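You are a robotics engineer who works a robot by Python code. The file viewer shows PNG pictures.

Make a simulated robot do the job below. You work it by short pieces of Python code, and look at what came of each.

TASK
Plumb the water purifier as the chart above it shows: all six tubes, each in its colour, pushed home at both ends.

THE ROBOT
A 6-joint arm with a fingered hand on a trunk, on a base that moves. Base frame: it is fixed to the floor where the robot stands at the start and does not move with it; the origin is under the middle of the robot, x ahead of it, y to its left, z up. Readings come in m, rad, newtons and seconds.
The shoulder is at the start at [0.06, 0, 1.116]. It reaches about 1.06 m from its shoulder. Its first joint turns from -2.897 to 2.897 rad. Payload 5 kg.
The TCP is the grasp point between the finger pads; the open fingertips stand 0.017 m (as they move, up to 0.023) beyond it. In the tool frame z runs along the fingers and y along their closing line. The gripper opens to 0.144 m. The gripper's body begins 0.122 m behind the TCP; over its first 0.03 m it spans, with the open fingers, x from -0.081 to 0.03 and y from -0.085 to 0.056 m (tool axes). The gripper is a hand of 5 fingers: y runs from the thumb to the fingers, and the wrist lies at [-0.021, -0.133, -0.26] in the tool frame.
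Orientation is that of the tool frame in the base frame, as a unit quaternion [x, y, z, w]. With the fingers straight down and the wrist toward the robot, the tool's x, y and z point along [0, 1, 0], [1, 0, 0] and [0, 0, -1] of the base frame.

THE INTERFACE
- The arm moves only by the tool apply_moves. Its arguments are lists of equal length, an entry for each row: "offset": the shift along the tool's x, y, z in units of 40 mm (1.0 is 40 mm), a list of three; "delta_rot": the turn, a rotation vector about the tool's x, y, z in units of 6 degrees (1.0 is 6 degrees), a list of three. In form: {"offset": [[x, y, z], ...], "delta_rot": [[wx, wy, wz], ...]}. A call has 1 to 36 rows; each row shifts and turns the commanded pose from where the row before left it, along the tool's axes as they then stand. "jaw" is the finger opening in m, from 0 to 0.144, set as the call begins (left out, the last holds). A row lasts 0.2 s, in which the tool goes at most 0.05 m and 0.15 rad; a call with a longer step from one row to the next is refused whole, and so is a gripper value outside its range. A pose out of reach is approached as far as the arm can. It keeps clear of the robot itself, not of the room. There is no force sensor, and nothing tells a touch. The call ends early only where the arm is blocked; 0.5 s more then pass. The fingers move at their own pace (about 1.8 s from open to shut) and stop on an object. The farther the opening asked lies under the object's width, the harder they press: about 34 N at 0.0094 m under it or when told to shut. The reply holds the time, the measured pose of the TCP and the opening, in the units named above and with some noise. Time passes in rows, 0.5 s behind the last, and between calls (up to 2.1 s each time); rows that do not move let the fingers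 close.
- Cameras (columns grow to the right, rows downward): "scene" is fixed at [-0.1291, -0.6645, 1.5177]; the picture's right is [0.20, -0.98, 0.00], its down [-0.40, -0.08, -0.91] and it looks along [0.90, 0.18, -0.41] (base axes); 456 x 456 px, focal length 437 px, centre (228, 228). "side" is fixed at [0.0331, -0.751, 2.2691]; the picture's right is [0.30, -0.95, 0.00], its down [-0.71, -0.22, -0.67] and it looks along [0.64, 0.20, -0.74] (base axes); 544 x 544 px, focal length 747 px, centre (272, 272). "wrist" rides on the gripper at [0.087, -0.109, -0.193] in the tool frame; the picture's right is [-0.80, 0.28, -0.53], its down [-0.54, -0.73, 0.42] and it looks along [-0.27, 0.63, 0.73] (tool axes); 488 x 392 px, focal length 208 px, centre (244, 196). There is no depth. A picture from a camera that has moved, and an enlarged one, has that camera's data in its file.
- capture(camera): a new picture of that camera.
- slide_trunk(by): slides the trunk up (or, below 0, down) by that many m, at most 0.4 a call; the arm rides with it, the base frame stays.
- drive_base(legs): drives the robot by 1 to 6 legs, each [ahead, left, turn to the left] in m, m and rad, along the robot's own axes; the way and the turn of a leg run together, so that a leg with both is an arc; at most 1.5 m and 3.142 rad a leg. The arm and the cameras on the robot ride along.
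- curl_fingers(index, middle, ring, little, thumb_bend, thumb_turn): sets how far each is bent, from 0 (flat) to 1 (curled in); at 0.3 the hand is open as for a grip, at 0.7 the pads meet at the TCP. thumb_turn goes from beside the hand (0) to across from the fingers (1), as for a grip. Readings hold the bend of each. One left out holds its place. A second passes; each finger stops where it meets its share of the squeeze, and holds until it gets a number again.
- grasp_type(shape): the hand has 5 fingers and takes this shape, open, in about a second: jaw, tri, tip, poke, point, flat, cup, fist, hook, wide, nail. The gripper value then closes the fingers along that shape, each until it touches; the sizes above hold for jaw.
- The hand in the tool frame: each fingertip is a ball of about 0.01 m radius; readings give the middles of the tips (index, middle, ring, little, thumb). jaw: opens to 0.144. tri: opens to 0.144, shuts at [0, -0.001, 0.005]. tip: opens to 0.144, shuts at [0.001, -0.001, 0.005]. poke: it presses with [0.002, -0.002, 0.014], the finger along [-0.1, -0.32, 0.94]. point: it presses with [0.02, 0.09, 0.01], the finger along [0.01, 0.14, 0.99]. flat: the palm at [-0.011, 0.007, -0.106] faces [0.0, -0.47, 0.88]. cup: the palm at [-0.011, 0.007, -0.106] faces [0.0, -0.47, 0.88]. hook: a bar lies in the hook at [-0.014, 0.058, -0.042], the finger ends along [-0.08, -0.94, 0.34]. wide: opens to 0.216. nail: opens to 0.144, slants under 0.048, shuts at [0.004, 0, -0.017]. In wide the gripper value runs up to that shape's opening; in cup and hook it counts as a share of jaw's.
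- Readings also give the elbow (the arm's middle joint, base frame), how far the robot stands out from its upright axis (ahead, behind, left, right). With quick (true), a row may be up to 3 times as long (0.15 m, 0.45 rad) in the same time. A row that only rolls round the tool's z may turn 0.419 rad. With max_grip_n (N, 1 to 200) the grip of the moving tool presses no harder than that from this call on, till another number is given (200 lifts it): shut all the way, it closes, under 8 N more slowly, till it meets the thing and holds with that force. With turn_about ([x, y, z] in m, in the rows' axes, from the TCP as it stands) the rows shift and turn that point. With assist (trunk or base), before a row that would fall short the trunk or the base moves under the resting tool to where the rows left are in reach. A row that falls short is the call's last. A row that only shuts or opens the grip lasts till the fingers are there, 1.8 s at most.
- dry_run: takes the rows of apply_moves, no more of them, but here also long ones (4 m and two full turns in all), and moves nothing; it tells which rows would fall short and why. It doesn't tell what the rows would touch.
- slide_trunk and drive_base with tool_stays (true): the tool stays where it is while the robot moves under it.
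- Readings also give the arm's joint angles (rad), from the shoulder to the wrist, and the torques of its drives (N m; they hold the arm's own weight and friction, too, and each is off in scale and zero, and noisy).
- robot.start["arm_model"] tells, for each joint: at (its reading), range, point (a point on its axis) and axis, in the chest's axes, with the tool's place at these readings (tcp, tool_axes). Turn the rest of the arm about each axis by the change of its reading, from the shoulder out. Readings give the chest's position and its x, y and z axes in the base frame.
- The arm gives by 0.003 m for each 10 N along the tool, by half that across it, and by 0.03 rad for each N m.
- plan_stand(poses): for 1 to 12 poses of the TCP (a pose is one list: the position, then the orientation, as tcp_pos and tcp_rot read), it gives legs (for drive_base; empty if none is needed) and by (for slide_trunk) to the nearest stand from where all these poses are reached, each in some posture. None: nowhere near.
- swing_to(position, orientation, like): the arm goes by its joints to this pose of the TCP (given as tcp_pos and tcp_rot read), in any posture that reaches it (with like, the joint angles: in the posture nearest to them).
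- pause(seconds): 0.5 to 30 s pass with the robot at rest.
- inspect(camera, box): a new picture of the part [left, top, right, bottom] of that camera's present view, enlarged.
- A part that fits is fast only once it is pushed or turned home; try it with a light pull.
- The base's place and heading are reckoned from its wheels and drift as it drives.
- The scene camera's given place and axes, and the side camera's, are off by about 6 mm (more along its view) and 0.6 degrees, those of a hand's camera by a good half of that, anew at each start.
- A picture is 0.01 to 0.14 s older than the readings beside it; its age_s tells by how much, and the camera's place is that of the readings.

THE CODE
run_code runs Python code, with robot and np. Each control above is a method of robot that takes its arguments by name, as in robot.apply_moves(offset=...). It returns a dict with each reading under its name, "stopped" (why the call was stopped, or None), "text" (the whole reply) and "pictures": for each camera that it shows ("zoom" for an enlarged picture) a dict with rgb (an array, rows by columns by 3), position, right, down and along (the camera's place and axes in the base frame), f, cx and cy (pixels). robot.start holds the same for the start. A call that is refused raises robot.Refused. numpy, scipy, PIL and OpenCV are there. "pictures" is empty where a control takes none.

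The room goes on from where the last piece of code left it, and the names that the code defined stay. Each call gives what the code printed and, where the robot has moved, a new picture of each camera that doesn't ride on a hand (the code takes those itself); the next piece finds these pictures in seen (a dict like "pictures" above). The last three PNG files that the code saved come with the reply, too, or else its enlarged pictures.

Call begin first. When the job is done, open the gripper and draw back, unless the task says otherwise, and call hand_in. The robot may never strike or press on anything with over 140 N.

Request:
begin()

```text
The code runs in /workdir/runs/start0.
time_s: 0.0
tcp_pos: [0.2587, -0.3552, 1.0195]
tcp_rot: [0.707, 0.707, 0.0, 0.0]
opening: 0.1439
shape: jaw
bend: [0.3, 0.3, 0.3, 0.3, 0.3, 0.97]
fingertips: [[0.0086, 0.0809, 0.0056], [-0.0162, 0.0815, 0.0053], [-0.0389, 0.0836, -0.0007], [-0.0615, 0.0792, -0.0269], [0.0002, -0.0833, 0.0028]]
joint angles: [1.396, -0.065, 0.0, 2.213, 0.442, 1.196, -2.152]
joint torques: [0.67, -16.6, 0.05, -15.24, 1.94, 1.08, -0.07]
elbow: [0.0625, -0.015, 1.4694]
trunk travel left (down, up): [-0.525, 0.065]
robot x, y, heading: [0.0006, -0.0, -0.001]
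stands out: [0.367, 0.319, 0.319, 0.443]
chest position: [-0.0002, -0.0007, 1.1152]
chest axes: [[1.0, 0.0, 0.0001], [0.0, 1.0, 0.0005], [-0.0001, -0.0005, 1.0]]
at 0 s; pictures: scene, side
```

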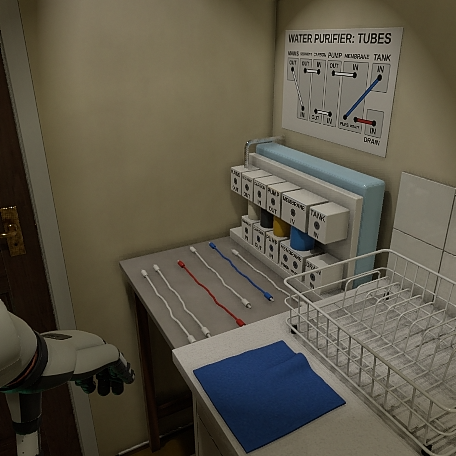

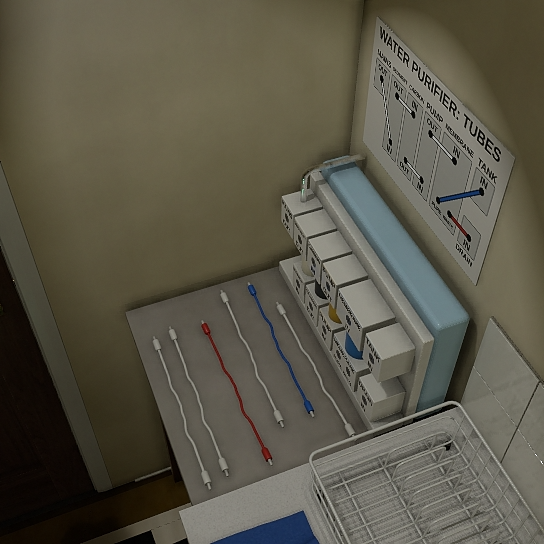

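```python
print(robot.start.keys())
print(robot.start['arm_model'])
from PIL import Image
def save(p,name):
    Image.fromarray(np.asarray(p['rgb']).astype(np.uint8)).save(name)
r=robot.inspect(camera='scene',box=[270,20,410,160]); save(r['pictures']['zoom'],'a.png')
print({k:v for k,v in r['pictures']['zoom'].items() if k!='rgb'}, r['pictures']['zoom']['rgb'].shape)
r=robot.inspect(camera='scene',box=[220,150,360,290]); save(r['pictures']['zoom'],'b.png')
r=robot.capture(camera='wrist'); save(r['pictures']['wrist'],'c.png')
print(r['text'])
```

```text
dict_keys(['stopped', 'text', 'time_s', 'tcp_pos', 'tcp_rot', 'opening', 'shape', 'bend', 'fingertips', 'joint angles', 'joint torques', 'elbow', 'trunk travel left (down, up)', 'robot x, y, heading', 'stands out', 'chest position', 'chest axes', 'pictures', 'arm_model'])
{'at': [1.39626, -0.06405, 0.0, 2.21378, 0.44139, 1.19625, -2.15234], 'range': [[-2.86234, 2.86234], [-1.46608, 2.05949], [0.0, 0.0], [0.03491, 2.56563], [-2.86234, 2.86234], [-2.86234, 2.86234], [-3.00197, 3.00197]], 'point': [[0.0601, 0.0004, -0.1714], [0.0601, 0.0005, 0.0002], [0.0589, 0.0073, 0.1061], [0.063, -0.0155, 0.3558], [0.0858, -0.1448, 0.3167], [0.1264, -0.3748, 0.1642], [0.1685, -0.3748, 0.1083]], 'axis': [[-0.0001, -0.0005, -1.0], [0.9848, 0.1737, -0.0002], [0.0, 0.0, 0.0], [0.9848, 0.1737, -0.0002], [0.1454, -0.8246, -0.5468], [0.8789, -0.4756, 0.0361], [0.6017, -0.0003, -0.7988]], 'slides': [False, False, False, False, False, False, False], 'tcp': [0.2596, -0.3536, -0.096], 'tool_axes': [[-0.0001, 1.0, -0.0005], [1.0, 0.0001, -0.0002], [-0.0002, -0.0005, -1.0]]}
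{'position': array([-0.1291, -0.6645,  1.5177]), 'right': array([ 0.1965, -0.9805,  0.    ]), 'down': array([-0.4   , -0.0802, -0.913 ]), 'along': array([ 0.8952,  0.1794, -0.4079]), 'f': 1422.4, 'cx': -136.8, 'cy': 677.5, 'age_s': 0.065} (456, 456, 3)
taken
at 0 s; pictures: a.png, b.png, c.png
```

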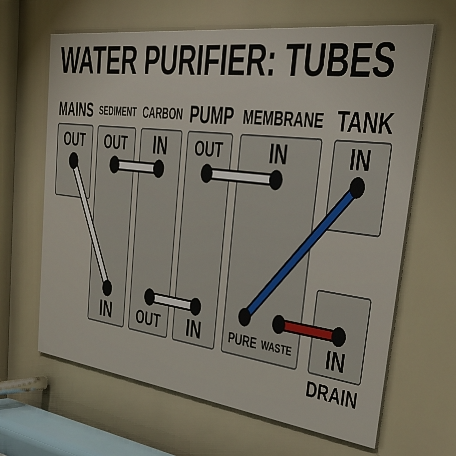

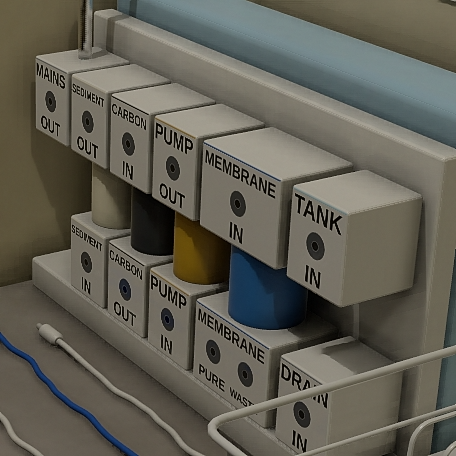

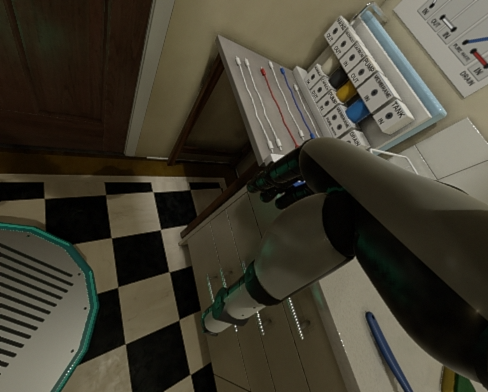

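```python
r=robot.inspect(camera='side',box=[130,265,380,515]); save(r['pictures']['zoom'],'a.png')
r=robot.inspect(camera='side',box=[260,170,460,440]); save(r['pictures']['zoom'],'b.png')
r=robot.inspect(camera='scene',box=[115,225,295,360]); save(r['pictures']['zoom'],'c.png')
for c in ['scene','side']:
    print({k:v for k,v in robot.start['pictures'][c].items() if k!='rgb'})
```

```text
{'position': array([-0.1291, -0.6645,  1.5177]), 'right': array([ 0.1965, -0.9805,  0.    ]), 'down': array([-0.4   , -0.0802, -0.913 ]), 'along': array([ 0.8952,  0.1794, -0.4079]), 'f': 436.7, 'cx': 228.0, 'cy': 228.0, 'age_s': 0.065}
{'position': array([ 0.0331, -0.751 ,  2.2691]), 'right': array([ 0.2975, -0.9547,  0.    ]), 'down': array([-0.707 , -0.2203, -0.672 ]), 'along': array([ 0.6415,  0.1999, -0.7406]), 'f': 747.3, 'cx': 272.0, 'cy': 272.0, 'age_s': 0.085}
at 0 s; pictures: a.png, b.png, c.png
```

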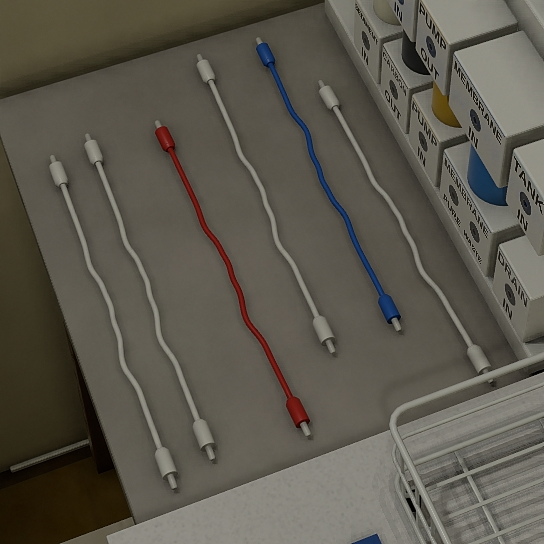

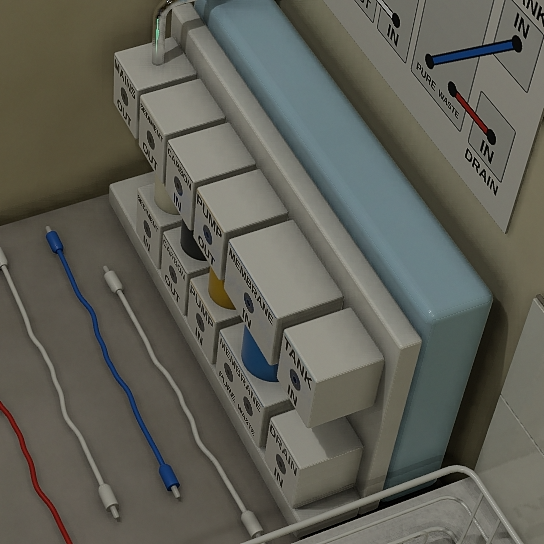

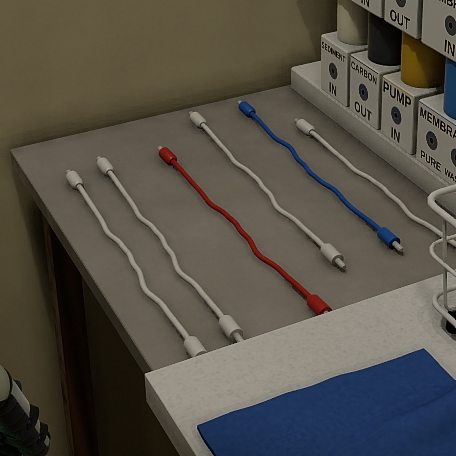

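```python
import cv2
from scipy.spatial.transform import Rotation as Rot
np.set_printoptions(precision=4,suppress=True,linewidth=150)
def ray(p,u,v):
    d=np.array(p['along'])+np.array(p['right'])*(u-p['cx'])/p['f']+np.array(p['down'])*(v-p['cy'])/p['f']
    return np.array(p['position']),d/np.linalg.norm(d)
def tri(rays):
    A=np.zeros((3,3));b=np.zeros(3)
    for o,d in rays:
        M=np.eye(3)-np.outer(d,d);A+=M;b+=M@o
    x=np.linalg.solve(A,b)
    return x,[float(np.linalg.norm(np.cross(x-o,d))) for o,d in rays]
def proj(p,X):
    d=np.asarray(X)-p['position']; z=d@p['along']
    return np.stack([p['cx']+p['f']*(d@p['right'])/z,p['cy']+p['f']*(d@p['down'])/z],-1)
def onplane(p,u,v,ax,val):
    o,d=ray(p,u,v); return o+d*(val-o[ax])/d[ax]
def zoom(cam,box,name=None):
    p=robot.inspect(camera=cam,box=[int(b) for b in box])['pictures']['zoom']
    if name: save(p,name)
    return p
sA=zoom('side',[130,265,380,515]); sB=zoom('side',[260,170,460,440]); cB=zoom('scene',[220,150,360,290]); cC=zoom('scene',[115,225,295,360])
print(sB['rgb'].shape,cC['rgb'].shape)
ports={'mains':((50,101),(124,96)),'sed_out':((88,122),(151,139)),'carb_in':((128,143),(178,186)),'pump_out':((173,168),(207,235)),'mem_in':((238,203),(248,302)),'tank':((315,245),(295,380)),
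'sed_in':((86,262),(147,228)),'carb_out':((125,289),(173,274)),'pump_in':((167,319),(200,321)),'pure':((213,351),(229,372)),'waste':((245,374),(249,407)),'drain':((302,414),(281,465))}
P0={}
for k,(a,b) in ports.items():
    x,e=tri([ray(cB,*a),ray(sB,*b)]);P0[k]=x;print(k,x,np.round(e,4))
for k,a,b in [('corner',(11,150),(0,98)),('w1',(74,179),(58,171)),('w2',(104,165),(93,150)),('r',(167,156),(164,137)),('w3',(198,121),(205,70)),('b',(247,109),(265,54)),('w4',(305,127),(329,96)),('w2n',(231,328),(204,434)),('rn',(318,305),(297,412)),('w3n',(332,255),(324,332)),('bn',(388,238),(389,309)),('counter',(146,374),(107,536))]:
    x,e=tri([ray(cC,*a),ray(sA,*b)]);print(k,x,np.round(e,4))
```

```text
(544, 544, 3) (456, 456, 3)
mains [ 1.2497 -0.4103  1.0646] [0.0029 0.0029]
sed_out [ 1.1918 -0.4592  1.0644] [0.0029 0.0029]
carb_in [ 1.1275 -0.5077  1.0683] [0.0026 0.0026]
pump_out [ 1.0675 -0.5559  1.069 ] [0.0029 0.0029]
mem_in [ 0.9909 -0.6184  1.0706] [0.0029 0.0029]
tank [ 0.9083 -0.6838  1.0732] [0.002 0.002]
sed_in [ 1.1916 -0.4593  0.9129] [0.0035 0.0035]
carb_out [ 1.1295 -0.5083  0.9157] [0.0033 0.0033]
pump_in [ 1.0715 -0.5559  0.916 ] [0.0034 0.0034]
pure [ 1.0102 -0.6041  0.9188] [0.0029 0.0029]
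waste [ 0.9707 -0.6354  0.92  ] [0.0023 0.0023]
drain [ 0.9079 -0.6849  0.9222] [0.0028 0.0028]
corner [ 1.059  -0.058   0.8207] [0.0012 0.0012]
w1 [ 0.9702 -0.1764  0.8411] [0.0039 0.0039]
w2 [ 1.0064 -0.2024  0.8435] [0.0035 0.0035]
r [ 1.0481 -0.2704  0.8413] [0.0041 0.0041]
w3 [ 1.1555 -0.2806  0.8385] [0.0047 0.0047]
b [ 1.1954 -0.3398  0.8429] [0.0042 0.0042]
w4 [ 1.1564 -0.4285  0.8439] [0.0037 0.0037]
w2n [ 0.7185 -0.4361  0.8471] [0.0038 0.0038]
rn [ 0.764  -0.5144  0.8527] [0.0032 0.0032]
w3n [ 0.858  -0.5131  0.8497] [0.0034 0.0034]
bn [ 0.9031 -0.5681  0.8494] [0.0034 0.0034]
counter [ 0.5742 -0.4     0.9026] [0.0035 0.0035]
at 0 s; pictures: 009_zoom.png, 010_zoom.png, 011_zoom.png
```

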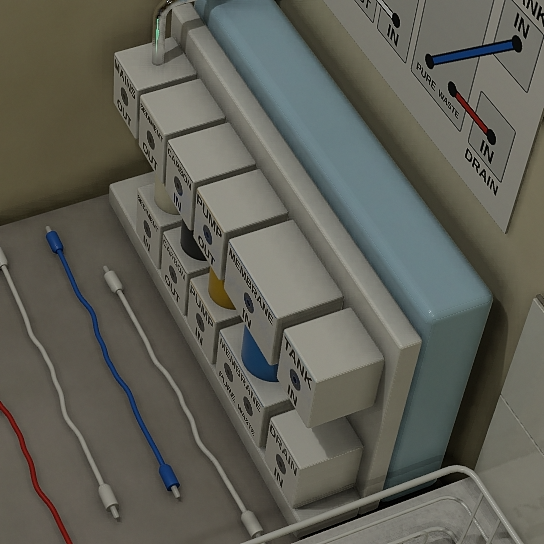

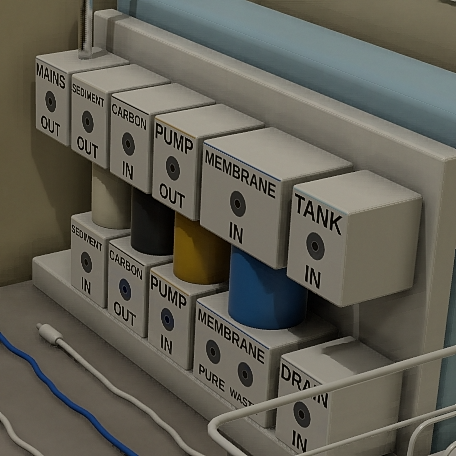

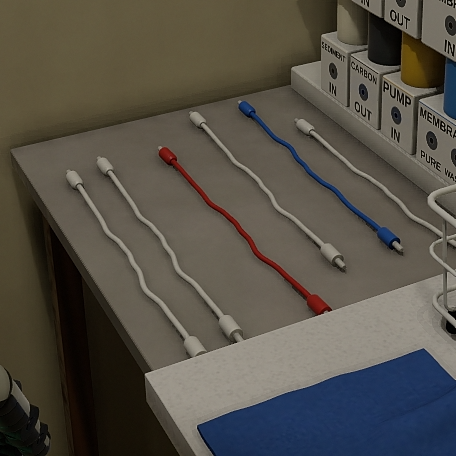

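```python
def still(n=1,**k):
    return robot.apply_moves(offset=[[0,0,0]]*n,delta_rot=[[0,0,0]]*n,**k)
for sh in ['tri','nail','tip']:
    r=robot.grasp_type(shape=sh); print(sh,r['opening'],r['bend'],r['fingertips'])
    for j in [0.05,0.035,0.017]:
        r=still(jaw=j); print('  ',j,r['opening'],r['bend'],r['fingertips'])
    w=robot.capture(camera='wrist')['pictures']['wrist']; save(w,sh+'.png')
print(r['text'])
```

```text
tri 0.143 [0.3, 0.3, 0.94, 0.92, 0.31, 0.97] [[0.0113, 0.0816, 0.005], [-0.0134, 0.0824, 0.0069], [-0.0367, -0.0104, -0.0746], [-0.0519, -0.0127, -0.0791], [0.0002, -0.0833, 0.0028]]
   0.05 0.0475 [0.56, 0.56, 0.95, 0.96, 0.57, 1.0] [[0.0123, 0.0352, 0.0062], [-0.013, 0.0352, 0.0067], [-0.036, -0.0102, -0.0783], [-0.0516, -0.0106, -0.0881], [-0.0001, -0.0359, 0.005]]
   0.035 0.0329 [0.61, 0.61, 0.95, 0.96, 0.61, 1.0] [[0.0124, 0.0274, 0.0064], [-0.0126, 0.0268, 0.0049], [-0.0369, -0.0098, -0.0783], [-0.0516, -0.0106, -0.0881], [0.0009, -0.0265, 0.0041]]
   0.017 0.0163 [0.65, 0.65, 0.95, 0.96, 0.66, 1.0] [[0.012, 0.0181, 0.0054], [-0.0137, 0.0193, 0.0053], [-0.0358, -0.0098, -0.0782], [-0.0516, -0.0106, -0.0881], [0.0004, -0.0184, 0.0039]]
nail 0.1394 [0.3, 0.92, 0.95, 0.96, 0.28, 0.97] [[0.001, 0.08, 0.0035], [-0.0126, -0.0062, -0.0656], [-0.0358, -0.0098, -0.0782], [-0.0523, -0.0106, -0.0864], [0.0005, -0.082, 0.0031]]
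   0.05 0.0504 [0.65, 0.93, 0.95, 0.96, 0.48, 1.0] [[0.0027, 0.0348, -0.0137], [-0.0123, -0.0058, -0.0672], [-0.0358, -0.0098, -0.0782], [-0.0523, -0.0106, -0.0864], [0.0017, -0.036, -0.0158]]
   0.035 0.0342 [0.71, 0.94, 0.96, 0.97, 0.48, 1.0] [[0.0035, 0.0264, -0.0166], [-0.013, -0.0057, -0.0684], [-0.0355, -0.0106, -0.0796], [-0.0513, -0.0121, -0.0893], [0.0036, -0.0273, -0.0187]]
   0.017 0.0168 [0.73, 0.93, 0.95, 0.96, 0.5, 1.0] [[0.0044, 0.018, -0.0156], [-0.0124, -0.0055, -0.0674], [-0.0352, -0.0088, -0.0789], [-0.0521, -0.0119, -0.0877], [0.0031, -0.0201, -0.0176]]
tip 0.1375 [0.3, 0.93, 0.95, 0.96, 0.34, 0.98] [[0.0001, 0.0807, 0.0031], [-0.0127, -0.0061, -0.0676], [-0.0352, -0.0088, -0.0789], [-0.0521, -0.0119, -0.0877], [0.0, -0.0812, 0.003]]
   0.05 0.0488 [0.55, 0.93, 0.95, 0.96, 0.56, 1.0] [[-0.0003, 0.0345, 0.0066], [-0.0116, -0.0052, -0.0664], [-0.0349, -0.0102, -0.0774], [-0.0511, -0.0115, -0.0874], [0.0005, -0.0365, 0.0042]]
   0.035 0.0362 [0.61, 0.93, 0.95, 0.97, 0.6, 1.0] [[0.0017, 0.0263, 0.0055], [-0.0116, -0.0052, -0.0664], [-0.0351, -0.0104, -0.0792], [-0.0521, -0.0112, -0.0872], [0.0004, -0.0284, 0.0035]]
   0.017 0.0139 [0.65, 0.93, 0.95, 0.96, 0.66, 1.0] [[0.0015, 0.0172, 0.0058], [-0.0128, -0.0048, -0.0662], [-0.0351, -0.0104, -0.0792], [-0.0522, -0.0111, -0.088], [0.0007, -0.0192, 0.004]]
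time_s: 16.6
tcp_pos: [0.2587, -0.3552, 1.0195]
tcp_rot: [0.707, 0.707, 0.0, 0.0]
opening: 0.0139
shape: tip
bend: [0.65, 0.93, 0.95, 0.96, 0.66, 1.0]
fingertips: [[0.0015, 0.0172, 0.0058], [-0.0128, -0.0048, -0.0662], [-0.0351, -0.0104, -0.0792], [-0.0522, -0.0111, -0.088], [0.0007, -0.0192, 0.004]]
joint angles: [1.396, -0.065, 0.0, 2.213, 0.442, 1.196, -2.152]
joint torques: [1.05, -16.23, -0.03, -15.3, 1.83, 1.08, -0.02]
elbow: [0.0625, -0.015, 1.4694]
joints allow a turn about the tool's z of: [0.873, -0.873]
trunk travel left (down, up): [-0.525, 0.065]
robot x, y, heading: [0.0006, -0.0, -0.001]
stands out: [0.319, 0.319, 0.319, 0.443]
chest position: [-0.0002, -0.0007, 1.1152]
chest axes: [[1.0, 0.0, 0.0001], [0.0, 1.0, 0.0005], [-0.0001, -0.0005, 1.0]]
at 17 s; pictures: scene, side, tri.png, nail.png, tip.png
```

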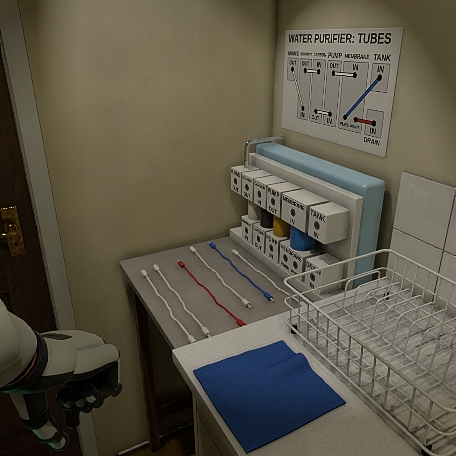

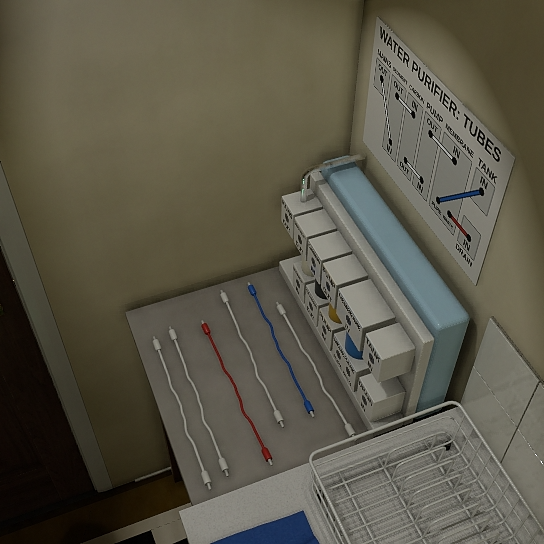

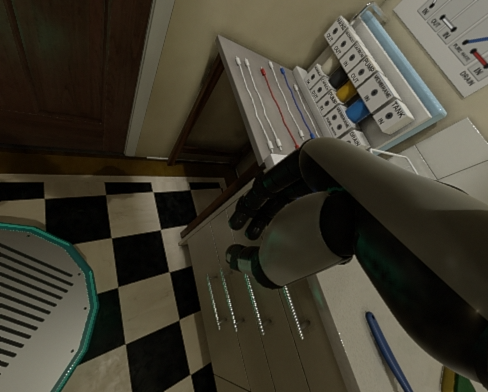

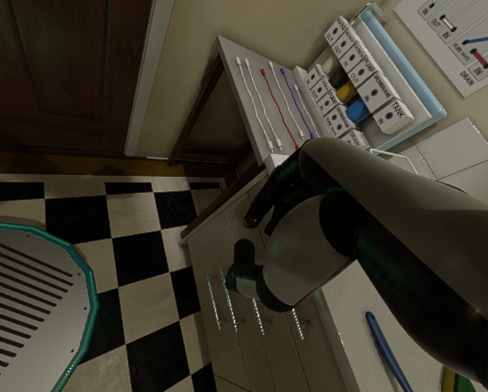

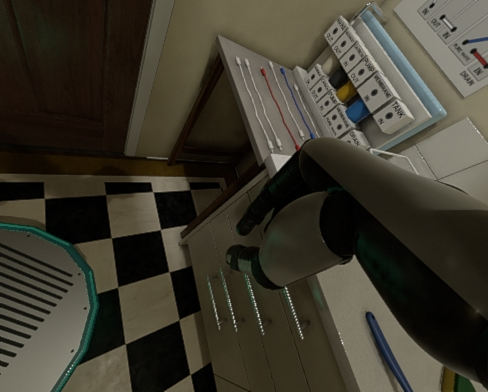

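```python
zoom('wrist',[190,170,300,290],'a.png')
zoom('scene',[0,310,146,456],'b.png')
pz=zoom('side',[230,410,321,501],'c.png')
print(pz['f'])
```

```text
4467.5
at 17 s; pictures: a.png, b.png, c.png
```

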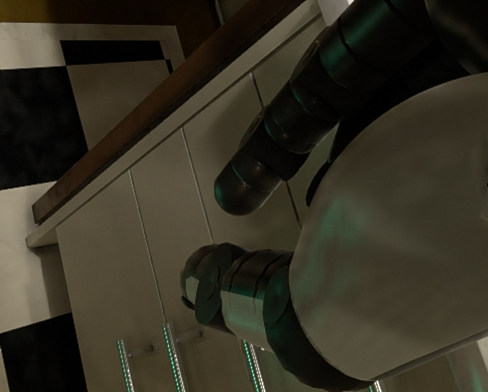

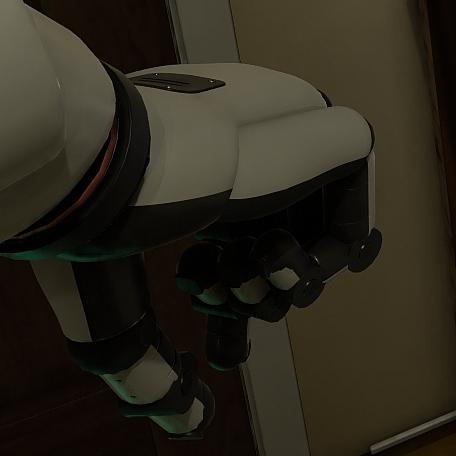

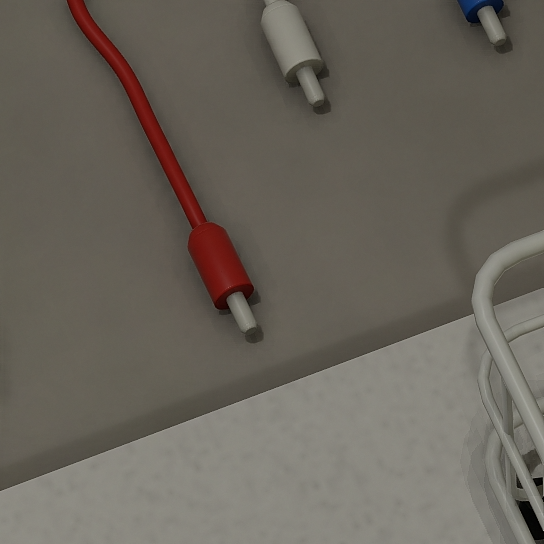

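```python
th=np.arctan2(P0['mains'][1]-P0['tank'][1],P0['mains'][0]-P0['tank'][0])-np.pi/2
print(np.degrees(th))
RW=Rot.from_euler('z',th).as_matrix()   # room->base
def toR(x): return np.asarray(x)@RW
def toB(x): return np.asarray(x)@RW.T
for k in P0: print(k,toR(P0[k]))
am=robot.start['arm_model']
JI=[0,1,3,4,5,6]
AT=np.array(am['at'])[JI]; RG=np.array(am['range'])[JI]; PT=np.array(am['point'])[JI]; AX=np.array(am['axis'])[JI]; AX/=np.linalg.norm(AX,axis=1)[:,None]
T0=np.array(am['tcp']); R0=np.array(am['tool_axes']).T
def rodr(a,t):
    K=np.array([[0,-a[2],a[1]],[a[2],0,-a[0]],[-a[1],a[0],0]]);return np.eye(3)+np.sin(t)*K+(1-np.cos(t))*K@K
def fk(q):
    R=np.eye(3);p=np.zeros(3);pts=[];axs=[]
    for i in range(6):
        pts.append(R@PT[i]+p);axs.append(R@AX[i])
        Ri=rodr(AX[i],q[i]-AT[i]); p=p+R@(PT[i]-Ri@PT[i]); R=R@Ri
    return R@T0+p,R@R0,np.array(pts),np.array(axs)
def rv(R): return cv2.Rodrigues(np.ascontiguousarray(R,dtype=float))[0].ravel() if np.trace(R)>-0.9 else Rot.from_matrix(R).as_rotvec()
def ik(p,R,q0,it=60):
    q=np.array(q0,float)
    for k in range(it):
        pp,RR,pts,axs=fk(q)
        e=np.r_[p-pp,0.3*Rot.from_matrix(R@RR.T).as_rotvec()]
        if np.linalg.norm(e)<2e-4: return q,True
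        J=np.vstack([np.cross(axs,pp-pts).T,0.3*axs.T])
        dq=J.T@np.linalg.solve(J@J.T+1e-4*np.eye(6),e)
        m=np.abs(dq).max()
        if m>0.5: dq*=0.5/m
        q=np.clip(q+dq,RG[:,0],RG[:,1])
    return q,False
rng=np.random.default_rng(0)
def ikall(p,R,n=25):
    S=[]
    for i in range(n):
        q0=rng.uniform(RG[:,0],RG[:,1]); q0[0]=-np.arctan2(p[1],p[0]-0.06); q0[1]=0.5;q0[2]=1.5
        q,ok=ik(p,R,q0)
        if ok and not any(np.abs(q-s).max()<0.05 for s in S): S.append(q)
    return S
def toolR(yaw,t,roll=0,pitch=0):
    # room frame; plug axis at yaw (deg from +X); t: tilt about closing line; roll about plug axis (+: hand leans to the right of the axis)
    base=np.array([[1,0,0],[0,-1,0],[0,0,-1.]])
    return Rot.from_euler('z',yaw,degrees=True).as_matrix()@Rot.from_euler('y',-pitch,degrees=True).as_matrix()@Rot.from_euler('x',roll,degrees=True).as_matrix()@Rot.from_euler('y',-t,degrees=True).as_matrix()@base
print(toolR(0,30,0))
chest=np.array([0.22,0.42,1.17])
for name,p,R in [('low L',[1.08,0.64,0.917],toolR(0,35,0)),('low R',[1.08,0.28,0.917],toolR(0,35,0)),('mains',[1.08,0.72,1.07],toolR(0,35,25)),('up R',[1.08,0.28,1.07],toolR(0,35,0))]+[('pick%d'%y,[0.88,0.5,0.84],toolR(y,35,0)) for y in range(-180,180,30)]:
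    S=ikall(np.array(p)-chest,R); print(name,[np.round(s,2).tolist() for s in S])
```

```text
-51.3102955814394
mains [1.1015 0.7189 1.0646]
sed_out [1.1034 0.6432 1.0644]
carb_in [1.1011 0.5627 1.0683]
pump_out [1.1012 0.4857 1.069 ]
mem_in [1.1021 0.3869 1.0706]
tank [1.1015 0.2815 1.0732]
sed_in [1.1033 0.643  0.9129]
carb_out [1.1027 0.5639 0.9157]
pump_in [1.1037 0.4889 0.916 ]
pure [1.103  0.4108 0.9188]
waste [1.1028 0.3605 0.92  ]
drain [1.1021 0.2805 0.9222]
[[ 0.866  0.     0.5  ]
 [ 0.    -1.     0.   ]
 [ 0.5    0.    -0.866]]
low L [[-0.51, 1.18, 0.87, -1.34, 1.38, 2.33], [-0.51, 1.18, 0.87, 2.58, -1.38, -0.03]]
low R [[0.01, 0.89, 1.4, 2.07, -0.78, -0.18], [0.01, 0.89, 1.4, -1.48, 0.78, 2.56]]
mains [[-0.49, 0.93, 0.84, -0.9, 1.31, 2.19]]
up R [[0.01, 0.67, 1.37, -1.25, 0.91, 2.17], [0.01, 0.67, 1.37, 2.37, -0.91, -0.49]]
pick-180 []
pick-150 []
pick-120 []
pick-90 []
pick-60 [[-0.43, 1.21, 1.01, -1.19, 1.98, 2.78]]
pick-30 [[-0.49, 0.95, 1.53, -1.27, 1.43, 2.94], [-0.49, 0.95, 1.53, 2.69, -1.43, 0.62]]
pick0 [[-0.46, 0.77, 1.94, 2.03, -1.0, 0.55]]
pick30 [[-0.28, 0.67, 2.18, 1.09, -0.76, 0.76], [-0.28, 0.67, 2.18, -2.44, 0.76, -2.77]]
pick60 [[-0.0, 0.67, 2.19, 0.0, -0.67, 1.1], [-0.0, 0.67, 2.19, 2.8, 0.67, -2.39]]
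pick90 [[0.18, 0.76, 1.96, 1.72, 0.74, -1.94], [0.18, 0.76, 1.96, -1.04, -0.74, 1.59]]
pick120 [[0.23, 0.94, 1.57, 0.91, 1.08, -1.75], [0.23, 0.94, 1.57, -1.64, -1.08, 1.97]]
pick150 [[0.17, 1.19, 1.06, -1.83, -1.59, 2.21], [0.17, 1.19, 1.06, 0.36, 1.59, -1.88]]
at 17 s; pictures: none, as the robot has not moved
```

```python
def cap(c,name=None):
    p=robot.capture(camera=c)['pictures'][c]
    if name: save(p,name)
    return p
w=cap('wrist'); sc=cap('scene'); sd=cap('side')
for n,uv in [('skirt1',(20,174)),('skirt2',(150,176)),('cab1',(181,243)),('cab2',(222,385)),('base1',(98,303)),('base2',(76,247)),('base3',(85,358)),('leg',(170,165))]:
    print(n,toR(onplane(w,*uv,2,0)),toR(onplane(w,*uv,2,0.25)))
print('tablecorner',toR(tri([ray(w,218,36),ray(sc,119,262),ray(sd,126,311)])[0]))
print('counter',toR(onplane(sc,173,350,2,0.90)),toR(onplane(sc,215,456,2,0.90)))
def onroom(p,u,v,ax,val):
    o,d=ray(p,u,v); o=toR(o);d=toR(d); return o+d*(val-o[ax])/d[ax]
print('knob',onroom(sc,8,235,1,0.8))
print('rack',toR(tri([ray(sc,286,281),ray(sd,311,457)])[0]),toR(tri([ray(sc,390,250),ray(sd,456,403)])[0]))
print('corner',onroom(sc,275,100,1,0.8), onroom(sd,356,100,1,0.8))
zoom('scene',[0,150,150,300],'a.png')
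zoom('wrist',[0,0,300,260],'b.png')
```

```text
skirt1 [0.0539 0.6394 0.    ] [0.1052 0.4972 0.25  ]
skirt2 [0.6161 0.6466 0.    ] [0.5515 0.5029 0.25  ]
cab1 [0.7322 0.1983 0.    ] [0.6437 0.1471 0.25  ]
cab2 [ 0.8063 -0.5351  0.    ] [ 0.7025 -0.4351  0.25  ]
base1 [ 0.3234 -0.0025  0.    ] [ 0.3192 -0.0123  0.25  ]
base2 [0.2511 0.261  0.    ] [0.2617 0.1968 0.25  ]
base3 [ 0.2736 -0.1903  0.    ] [ 0.2796 -0.1614  0.25  ]
leg [0.7539 0.7365 0.    ] [0.6609 0.5743 0.25  ]
tablecorner [0.7    0.7621 0.8451]
counter [0.6759 0.199  0.9   ] [ 0.6442 -0.0725  0.9   ]
knob [0.3988 0.8    0.9812]
rack [0.9189 0.1492 1.0308] [1.2233 0.1499 1.0345]
corner [1.3028 0.8    1.3049] [1.2957 0.8    1.2889]
at 17 s; pictures: a.png, b.png
```

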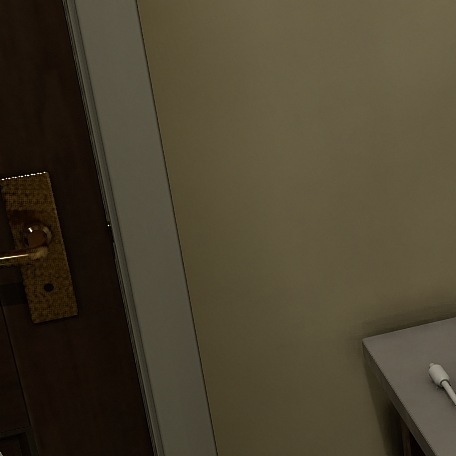

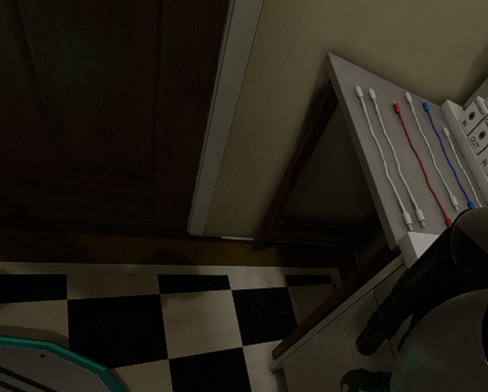

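```python
r=robot.slide_trunk(by=0.06); print(r['stopped'])
r=robot.drive_base(legs=[[0,0,float(th)+0.001],[0.32,0.40,0]]); print(r['text'])
print(toR(r['chest position']),toR(r['tcp_pos']))
cap('wrist','a.png');
```

```text
None
time_s: 23.4
tcp_pos: [0.3978, -0.4205, 1.078]
tcp_rot: [0.943, 0.333, 0.001, 0.0]
opening: 0.0157
shape: tip
bend: [0.65, 0.93, 0.95, 0.96, 0.66, 1.0]
fingertips: [[0.0009, 0.0179, 0.0065], [-0.0128, -0.0048, -0.0662], [-0.0351, -0.0104, -0.0792], [-0.0522, -0.0111, -0.088], [0.0007, -0.0192, 0.004]]
joint angles: [1.396, -0.065, 0.0, 2.215, 0.442, 1.197, -2.154]
joint torques: [1.45, -16.17, -0.02, -15.54, 1.89, 1.1, 0.01]
elbow: [0.5361, -0.0548, 1.5333]
trunk travel left (down, up): [-0.585, 0.005]
robot x, y, heading: [0.5126, 0.0039, -0.892]
stands out: [0.319, 0.319, 0.319, 0.444]
chest position: [0.5098, 0.0029, 1.1757]
chest axes: [[0.6298, -0.7768, 0.0003], [0.7768, 0.6298, 0.0007], [-0.0008, -0.0002, 1.0]]
[0.3164 0.3997 1.1757] [0.5769 0.0476 1.078 ]
at 23 s; pictures: scene, side, a.png
```

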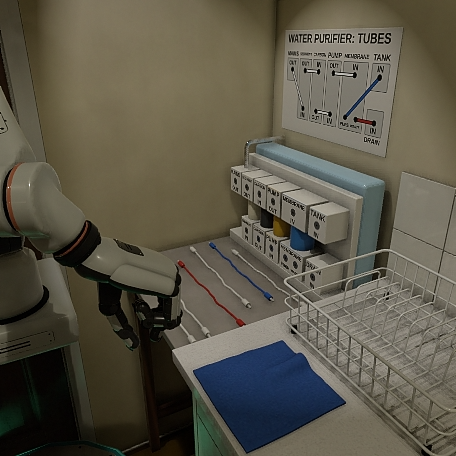

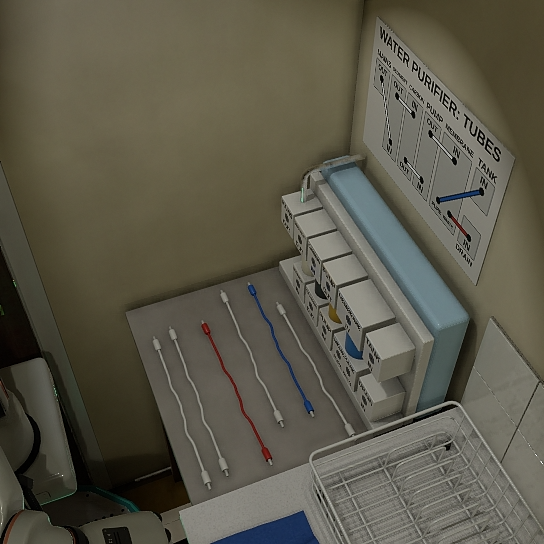

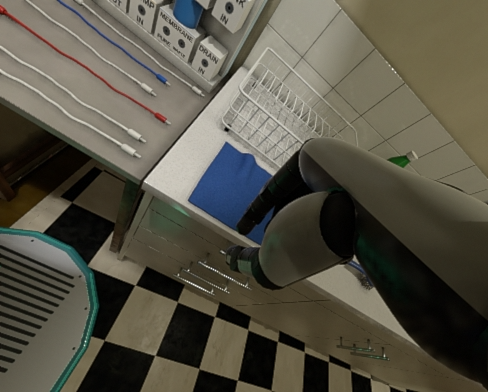

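```python
from scipy.spatial.transform import Slerp
class S: pass
def upd(r):
    S.r=r; S.p=toR(r['tcp_pos']); S.R=RW.T@Rot.from_quat(r['tcp_rot']).as_matrix(); S.q=np.array(r['joint angles'])[JI]
    S.cp=toR(r['chest position']); C=np.array(r['chest axes']).T; U,_,Vt=np.linalg.svd(C); S.cR=RW.T@(U@Vt)
    return r
upd(r)
def IK(p,R,q0): return ik(S.cR.T@(np.asarray(p)-S.cp),S.cR.T@R,q0)
def IKall(p,R,n=25): return ikall(S.cR.T@(np.asarray(p)-S.cp),S.cR.T@R,n)
def FK(q):
    p,R,pts,axs=fk(q); return S.cR@p+S.cp,S.cR@R,pts@S.cR.T+S.cp
print(FK(S.q)[0],S.p)
ZT=0.832
BOX={'table':([0.70,0.19,0.78],[1.32,0.80,ZT]),'wall':([-1,0.78,0],[2,1,3]),'blocks':([1.102,0.24,0.8],[1.32,0.76,1.115]),'back':([1.18,0.22,0.8],[1.32,0.78,1.21]),
'counter':([0.66,-1,0],[1.32,0.2,0.905]),'rack':([0.90,-0.5,0.9],[1.3,0.165,1.045]),'bwall':([1.29,-1,0],[2,1,3]),'handle':([0.22,0.71,0.93],[0.44,0.8,1.03])}
HS=[('cam',[0.087,-0.109,-0.193],0.025),('idx1',[0.005,0.04,-0.03],0.014),('idx2',[0.012,0.045,-0.06],0.018),('knuck',[0.012,0.03,-0.105],0.022),('knuck2',[-0.06,0.025,-0.11],0.022),('curl',[-0.02,0.025,-0.055],0.018),('curl2',[-0.06,0.025,-0.07],0.02),
('th1',[0.002,-0.045,-0.03],0.016),('th2',[0.002,-0.058,-0.07],0.022),('th3',[0.0,-0.06,-0.11],0.03),('palm',[-0.022,-0.02,-0.135],0.05),('palm2',[-0.021,-0.07,-0.18],0.045)]
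def spheres(q):
    p,R,pts=FK(q)
    L=[(n,p+R@np.array(c),r) for n,c,r in HS]
    L+=[('w7',pts[5],0.048),('w6',pts[4],0.05),('w56',pts[4]*0.8+pts[3]*0.2,0.055),('fa',pts[4]*0.5+pts[3]*0.5,0.06),('fa2',pts[3],0.065),('elb',pts[2],0.075)]
    return L
def clear(q):
    best=(9,)
    for n,c,r in spheres(q):
        for b,(lo,hi) in BOX.items():
            d=np.linalg.norm(np.maximum(0,np.maximum(np.array(lo)-c,c-np.array(hi))))-r
            if d<best[0]: best=(round(float(d),3),n,b)
    return best
for name,p,R in [('low L',[1.08,0.64,0.917],toolR(0,35,0)),('low L',[1.08,0.64,0.917],toolR(0,35,25)),('low R',[1.08,0.28,0.917],toolR(0,35,0)),('low R',[1.08,0.28,0.917],toolR(0,45,0)),('mains',[1.08,0.72,1.07],toolR(0,35,45)),('up R',[1.08,0.28,1.07],toolR(0,35,0))]+[('pick%d'%y,[0.85,0.5,0.84],toolR(y,35,0)) for y in range(-180,180,30)]:
    SS=IKall(np.array(p),R); print(name,[(np.round(s,2).tolist(),clear(s)) for s in SS])
```

```text
[0.5784 0.0483 1.0796] [0.5769 0.0476 1.078 ]
low L [([-0.6, 0.96, 1.3, 2.51, -1.31, 0.19], (-0.043, 'w6', 'wall')), ([-0.6, 0.96, 1.3, -1.37, 1.31, 2.6], (-0.043, 'w6', 'wall'))]
low L [([-0.47, 0.77, 1.54, 2.54, -0.78, 0.03], (0.021, 'idx1', 'blocks')), ([-0.47, 0.77, 1.54, -1.01, 0.78, 2.77], (0.021, 'idx1', 'blocks'))]
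low R [([-0.02, 0.7, 1.79, -1.7, 0.77, 2.88], (0.021, 'idx1', 'blocks')), ([-0.02, 0.7, 1.79, 1.84, -0.77, 0.14], (0.021, 'idx1', 'blocks'))]
low R [([-0.02, 0.71, 1.89, -2.07, 0.81, -2.96], (0.026, 'th1', 'blocks')), ([-0.02, 0.71, 1.89, 1.49, -0.81, 0.6], (0.026, 'th1', 'blocks'))]
mains [([-0.46, 0.55, 1.49, -0.49, 0.78, 2.43], (0.021, 'idx1', 'blocks'))]
up R [([-0.02, 0.43, 1.77, 2.2, -0.85, -0.28], (0.021, 'idx1', 'blocks')), ([-0.02, 0.43, 1.77, -1.38, 0.85, 2.41], (0.021, 'idx1', 'blocks'))]
pick-180 [([0.06, 1.07, 1.31, -1.99, -1.72, 1.95], (0.011, 'curl2', 'table')), ([0.06, 1.07, 1.31, 0.09, 1.72, -2.25], (0.011, 'curl2', 'table'))]
pick-150 [([-0.09, 1.2, 1.05, -0.33, 2.07, -2.6], (-0.009, 'w6', 'blocks')), ([-0.09, 1.2, 1.05, -2.07, -2.07, 1.94], (-0.009, 'w6', 'blocks'))]
pick-120 [([-0.25, 1.22, 1.0, -2.26, -2.21, 1.75], (0.003, 'w6', 'blocks')), ([-0.25, 1.22, 1.0, -0.68, 2.21, -2.96], (0.003, 'w6', 'blocks'))]
pick-90 [([-0.41, 1.13, 1.2, -2.64, -2.04, 1.37], (0.011, 'curl2', 'table'))]
pick-60 []
pick-30 [([-0.64, 0.8, 1.89, 2.7, -1.33, 0.81], (0.011, 'curl2', 'table'))]
pick0 [([-0.64, 0.67, 2.24, 2.05, -1.03, 0.82], (0.011, 'curl2', 'table')), ([-0.64, 0.67, 2.23, -1.65, 1.03, -2.87], (0.011, 'curl2', 'table'))]
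pick30 [([-0.46, 0.59, 2.49, 1.16, -0.96, 1.05], (0.011, 'curl2', 'table')), ([-0.46, 0.59, 2.49, -2.49, 0.96, -2.6], (0.011, 'curl2', 'table'))]
pick60 [([-0.07, 0.58, 2.54, 2.83, 0.97, -2.54], (0.011, 'curl2', 'table')), ([-0.07, 0.58, 2.54, 0.21, -0.97, 1.12], (0.011, 'curl2', 'table'))]
pick90 [([0.2, 0.63, 2.34, -0.74, -0.88, 1.27], (0.011, 'curl2', 'table')), ([0.2, 0.63, 2.34, 1.94, 0.88, -2.33], (0.011, 'curl2', 'table'))]
pick120 [([0.25, 0.75, 2.02, 1.12, 1.01, -2.06], (0.011, 'curl2', 'table')), ([0.25, 0.75, 2.02, -1.48, -1.01, 1.62], (0.011, 'curl2', 'table'))]
pick150 [([0.18, 0.91, 1.66, -1.84, -1.34, 1.85], (0.011, 'curl2', 'table')), ([0.18, 0.91, 1.66, 0.54, 1.34, -2.04], (0.011, 'curl2', 'table'))]
at 23 s; pictures: none, as the robot has not moved
```

```python
def q7(q): return [float(v) for v in [q[0],q[1],0,q[2],q[3],q[4],q[5]]]
def quatB(R): return [float(v) for v in Rot.from_matrix(RW@R).as_quat()]
def interp(p0,R0_,wps,step=0.025,astep=0.1):
    out=[];p=np.array(p0,float);R=R0_
    for w in wps:
        p1=np.array(w[0],float);R1=w[1]
        v=Rot.from_matrix(R.T@R1).as_rotvec()
        n=max(1,int(np.ceil(max(np.linalg.norm(p1-p)/step,np.linalg.norm(v)/astep))))
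        for i in range(1,n+1): out.append((p+(p1-p)*i/n,R@Rot.from_rotvec(v*i/n).as_matrix()))
        p,R=p1,R1
    return out
def check(path,q=None,verbose=True):
    q=S.q.copy() if q is None else q; worst=(9,);mj=0;mm=9
    for i,(p,R) in enumerate(path):
        q1,ok=IK(p,R,q)
        if not ok:
            if verbose: print('IK fails at',i,len(path),p,np.round(q1,2))
            return False,worst,q1
        mj=max(mj,np.abs(q1-q).max());q=q1
        mm=min(mm,np.minimum(q-RG[:,0],RG[:,1]-q).min())
        c=clear(q)
        if c[0]<worst[0]: worst=c+(i,)
    if verbose: print('path',len(path),'worst',worst,'maxjump %.2f'%mj,'limit margin %.2f'%mm,'qend',np.round(q,2))
    return mj<0.6,worst,q
def rows(p,R,path):
    O=[];D=[]
    for p1,R1 in path:
        O.append((R.T@(p1-p)/0.04).tolist());D.append((Rot.from_matrix(R.T@R1).as_rotvec()/np.radians(6)).tolist());p,R=p1,R1
    return O,D
def move(wps,step=0.025,astep=0.1,minclear=0.003,verbose=True,**k):
    path=interp(S.p,S.R,wps,step,astep)
    ok,worst,q=check(path,verbose=verbose)
    if not ok or worst[0]<minclear: raise RuntimeError('path refused %s'%(worst,))
    O,D=rows(S.p,S.R,path)
    for i in range(0,len(O),36):
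        r=upd(robot.apply_moves(offset=O[i:i+36],delta_rot=D[i:i+36],**k))
        if r['stopped']: print('STOPPED',r['stopped']); raise RuntimeError('stopped')
    e=S.p-path[-1][0]; ea=np.degrees(Rot.from_matrix(S.R@path[-1][1].T).as_rotvec())
    if verbose: print('at',S.p,'err mm',np.round(e*1e3,1),'deg',np.round(ea,2),'open',r['opening'])
    return r
def swing(p,R,q0):
    q,ok=IK(np.array(p),R,q0); assert ok
    cs=[clear(S.q+(q-S.q)*s) for s in np.linspace(0,1,30)]; print('swing',np.round(q,2),min(cs))
    assert min(cs)[0]>0.02
    r=upd(robot.swing_to(position=toB(p).tolist(),orientation=quatB(R),like=q7(q))); print(r['stopped'],S.p,S.q)
move([([0.70,0.2,1.10],toolR(70,15))])
swing([0.82,0.40,1.08],toolR(45,35),[-0.2,0.3,2.3,0.8,-0.9,1.0])
cap('wrist','a.png');
```

```text
path 8 worst (0.171, 'idx1', 'rack', 7) maxjump 0.13 limit margin 0.12 qend [ 0.96 -0.34  2.45  0.59  0.89 -1.29]
at [0.7017 0.2015 1.0997] err mm [ 1.7  1.5 -0.3] deg [-0.02  0.38  0.05] open 0.0157
Traceback (most recent call last):
  File "code10", line 48, in <module>
    swing([0.82,0.40,1.08],toolR(45,35),[-0.2,0.3,2.3,0.8,-0.9,1.0])
    ~~~~~^^^^^^^^^^^^^^^^^^^^^^^^^^^^^^^^^^^^^^^^^^^^^^^^^^^^^^^^^^^
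  File "code10", line 43, in swing
    q,ok=IK(np.array(p),R,q0); assert ok
                                      ^^
AssertionError
at 25 s; pictures: scene, side
```

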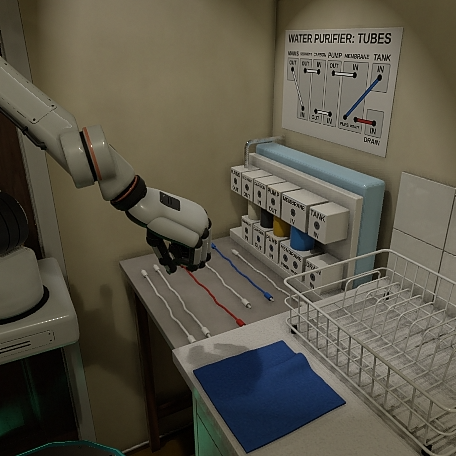

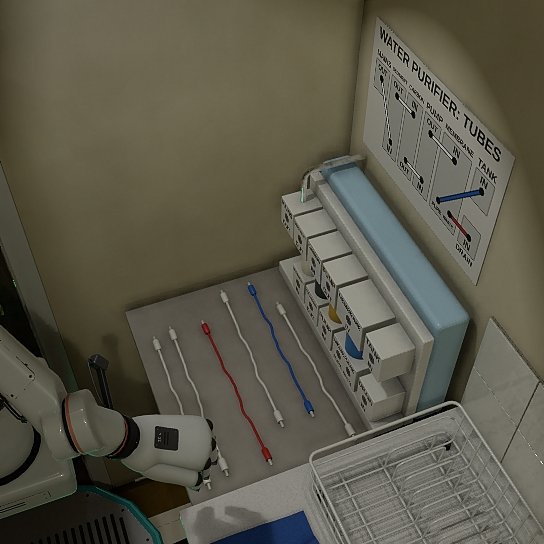

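```python
pz=zoom('side',[60,340,240,520],'a.png')
print(proj(pz,toB(S.p+S.R@np.array([0.087,-0.109,-0.193]))),proj(pz,toB(S.p)))
for p,R in [([0.82,0.40,1.08],toolR(45,35)),([0.92,0.40,1.02],toolR(45,35)),([0.92,0.40,1.02],toolR(90,30)),([0.92,0.40,1.02],toolR(0,35)),([0.90,0.40,1.02],toolR(60,10))]:
    print([(np.round(s,2).tolist(),clear(s)) for s in IKall(np.array(p),R)])
```

```text
[142.8751  88.6515] [384.0053 345.4337]
[]
[([0.08, 0.06, 2.45, 0.26, -0.26, 0.77], (0.125, 'knuck2', 'rack'))]
[([0.36, 0.26, 2.13, -1.64, -0.75, 2.1], (0.112, 'knuck2', 'rack')), ([0.36, 0.26, 2.13, 1.11, 0.75, -1.43], (0.112, 'knuck2', 'rack'))]
[([-0.33, 0.21, 2.25, 2.15, -1.0, 0.21], (0.175, 'idx2', 'rack')), ([-0.33, 0.21, 2.25, -1.53, 1.0, 2.82], (0.175, 'idx2', 'rack'))]
[([-0.01, 0.04, 2.3, 2.34, -0.29, -1.67], (0.144, 'idx2', 'blocks')), ([-0.01, 0.04, 2.3, -0.95, 0.29, 1.32], (0.144, 'idx2', 'blocks'))]
at 25 s; pictures: a.png
```

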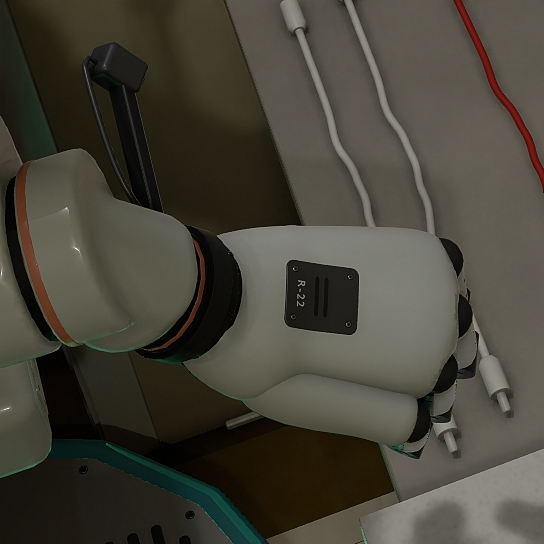

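```python
HS[0]=('cam',[0.090,-0.116,-0.202],0.025)
swing([0.92,0.40,1.02],toolR(0,35),[-0.33, 0.21, 2.25, 2.15, -1.0, 0.21])
w=cap('wrist','a.png')
zoom('wrist',[60,20,330,240],'b.png');
```

```text
swing [-0.33  0.21  2.25  2.15 -1.    0.21] (0.07, 'curl2', 'rack')
None [0.9205 0.3993 1.0207] [-0.328  0.199  2.26   2.138 -0.991  0.211]
at 30 s; pictures: scene, side, a.png, b.png
```

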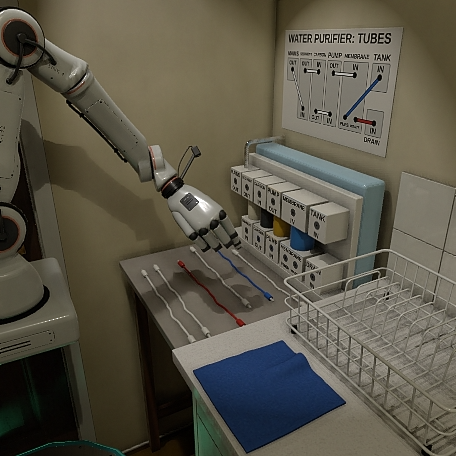

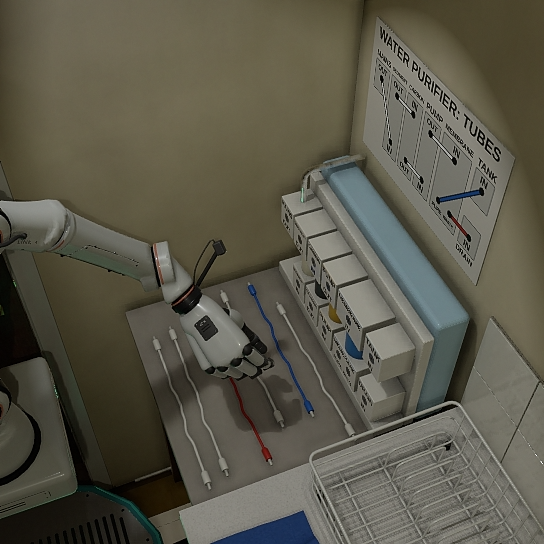

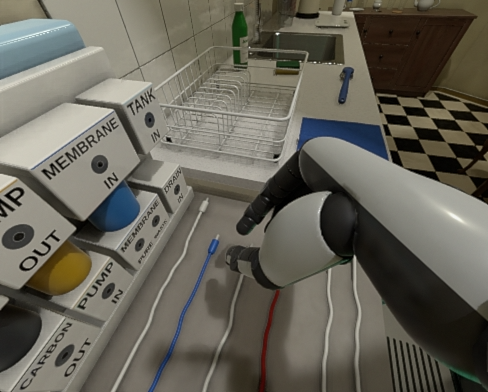

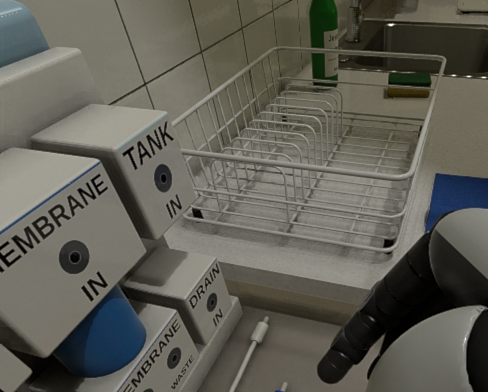

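```python
def zoomat(cam,p,X,half,name=None):
    uv=proj(p,toB(X)); H,W=p['rgb'].shape[:2]; hx=half; hy=half*H/W
    u=np.clip(uv[0],hx,W-hx); v=np.clip(uv[1],hy,H-hy)
    return zoom(cam,[round(u-hx),round(v-hy),round(u+hx),round(v+hy)],name)
PR={k:toR(v) for k,v in P0.items()}
sc=cap('scene');sd=cap('side')
zoomat('wrist',w,PR['pump_out'],41,'a.png');zoomat('wrist',w,PR['pure'],41,'b.png');zoomat('scene',sc,PR['pure'],38,'c.png');
for k in PR: print(k,proj(w,P0[k]))
```

```text
mains [-1279.897   1406.6578]
sed_out [-369.9666  586.6004]
carb_in [-111.1015  351.4882]
pump_out [  8.7435 244.5477]
mem_in [ 92.2213 168.7833]
tank [145.2587 120.8662]
sed_in [-13.0579 465.6904]
carb_out [ 55.7883 364.0309]
pump_in [100.4836 298.2446]
pure [134.2316 248.3843]
waste [151.5492 223.0844]
drain [173.9385 190.3837]
at 30 s; pictures: a.png, b.png, c.png
```

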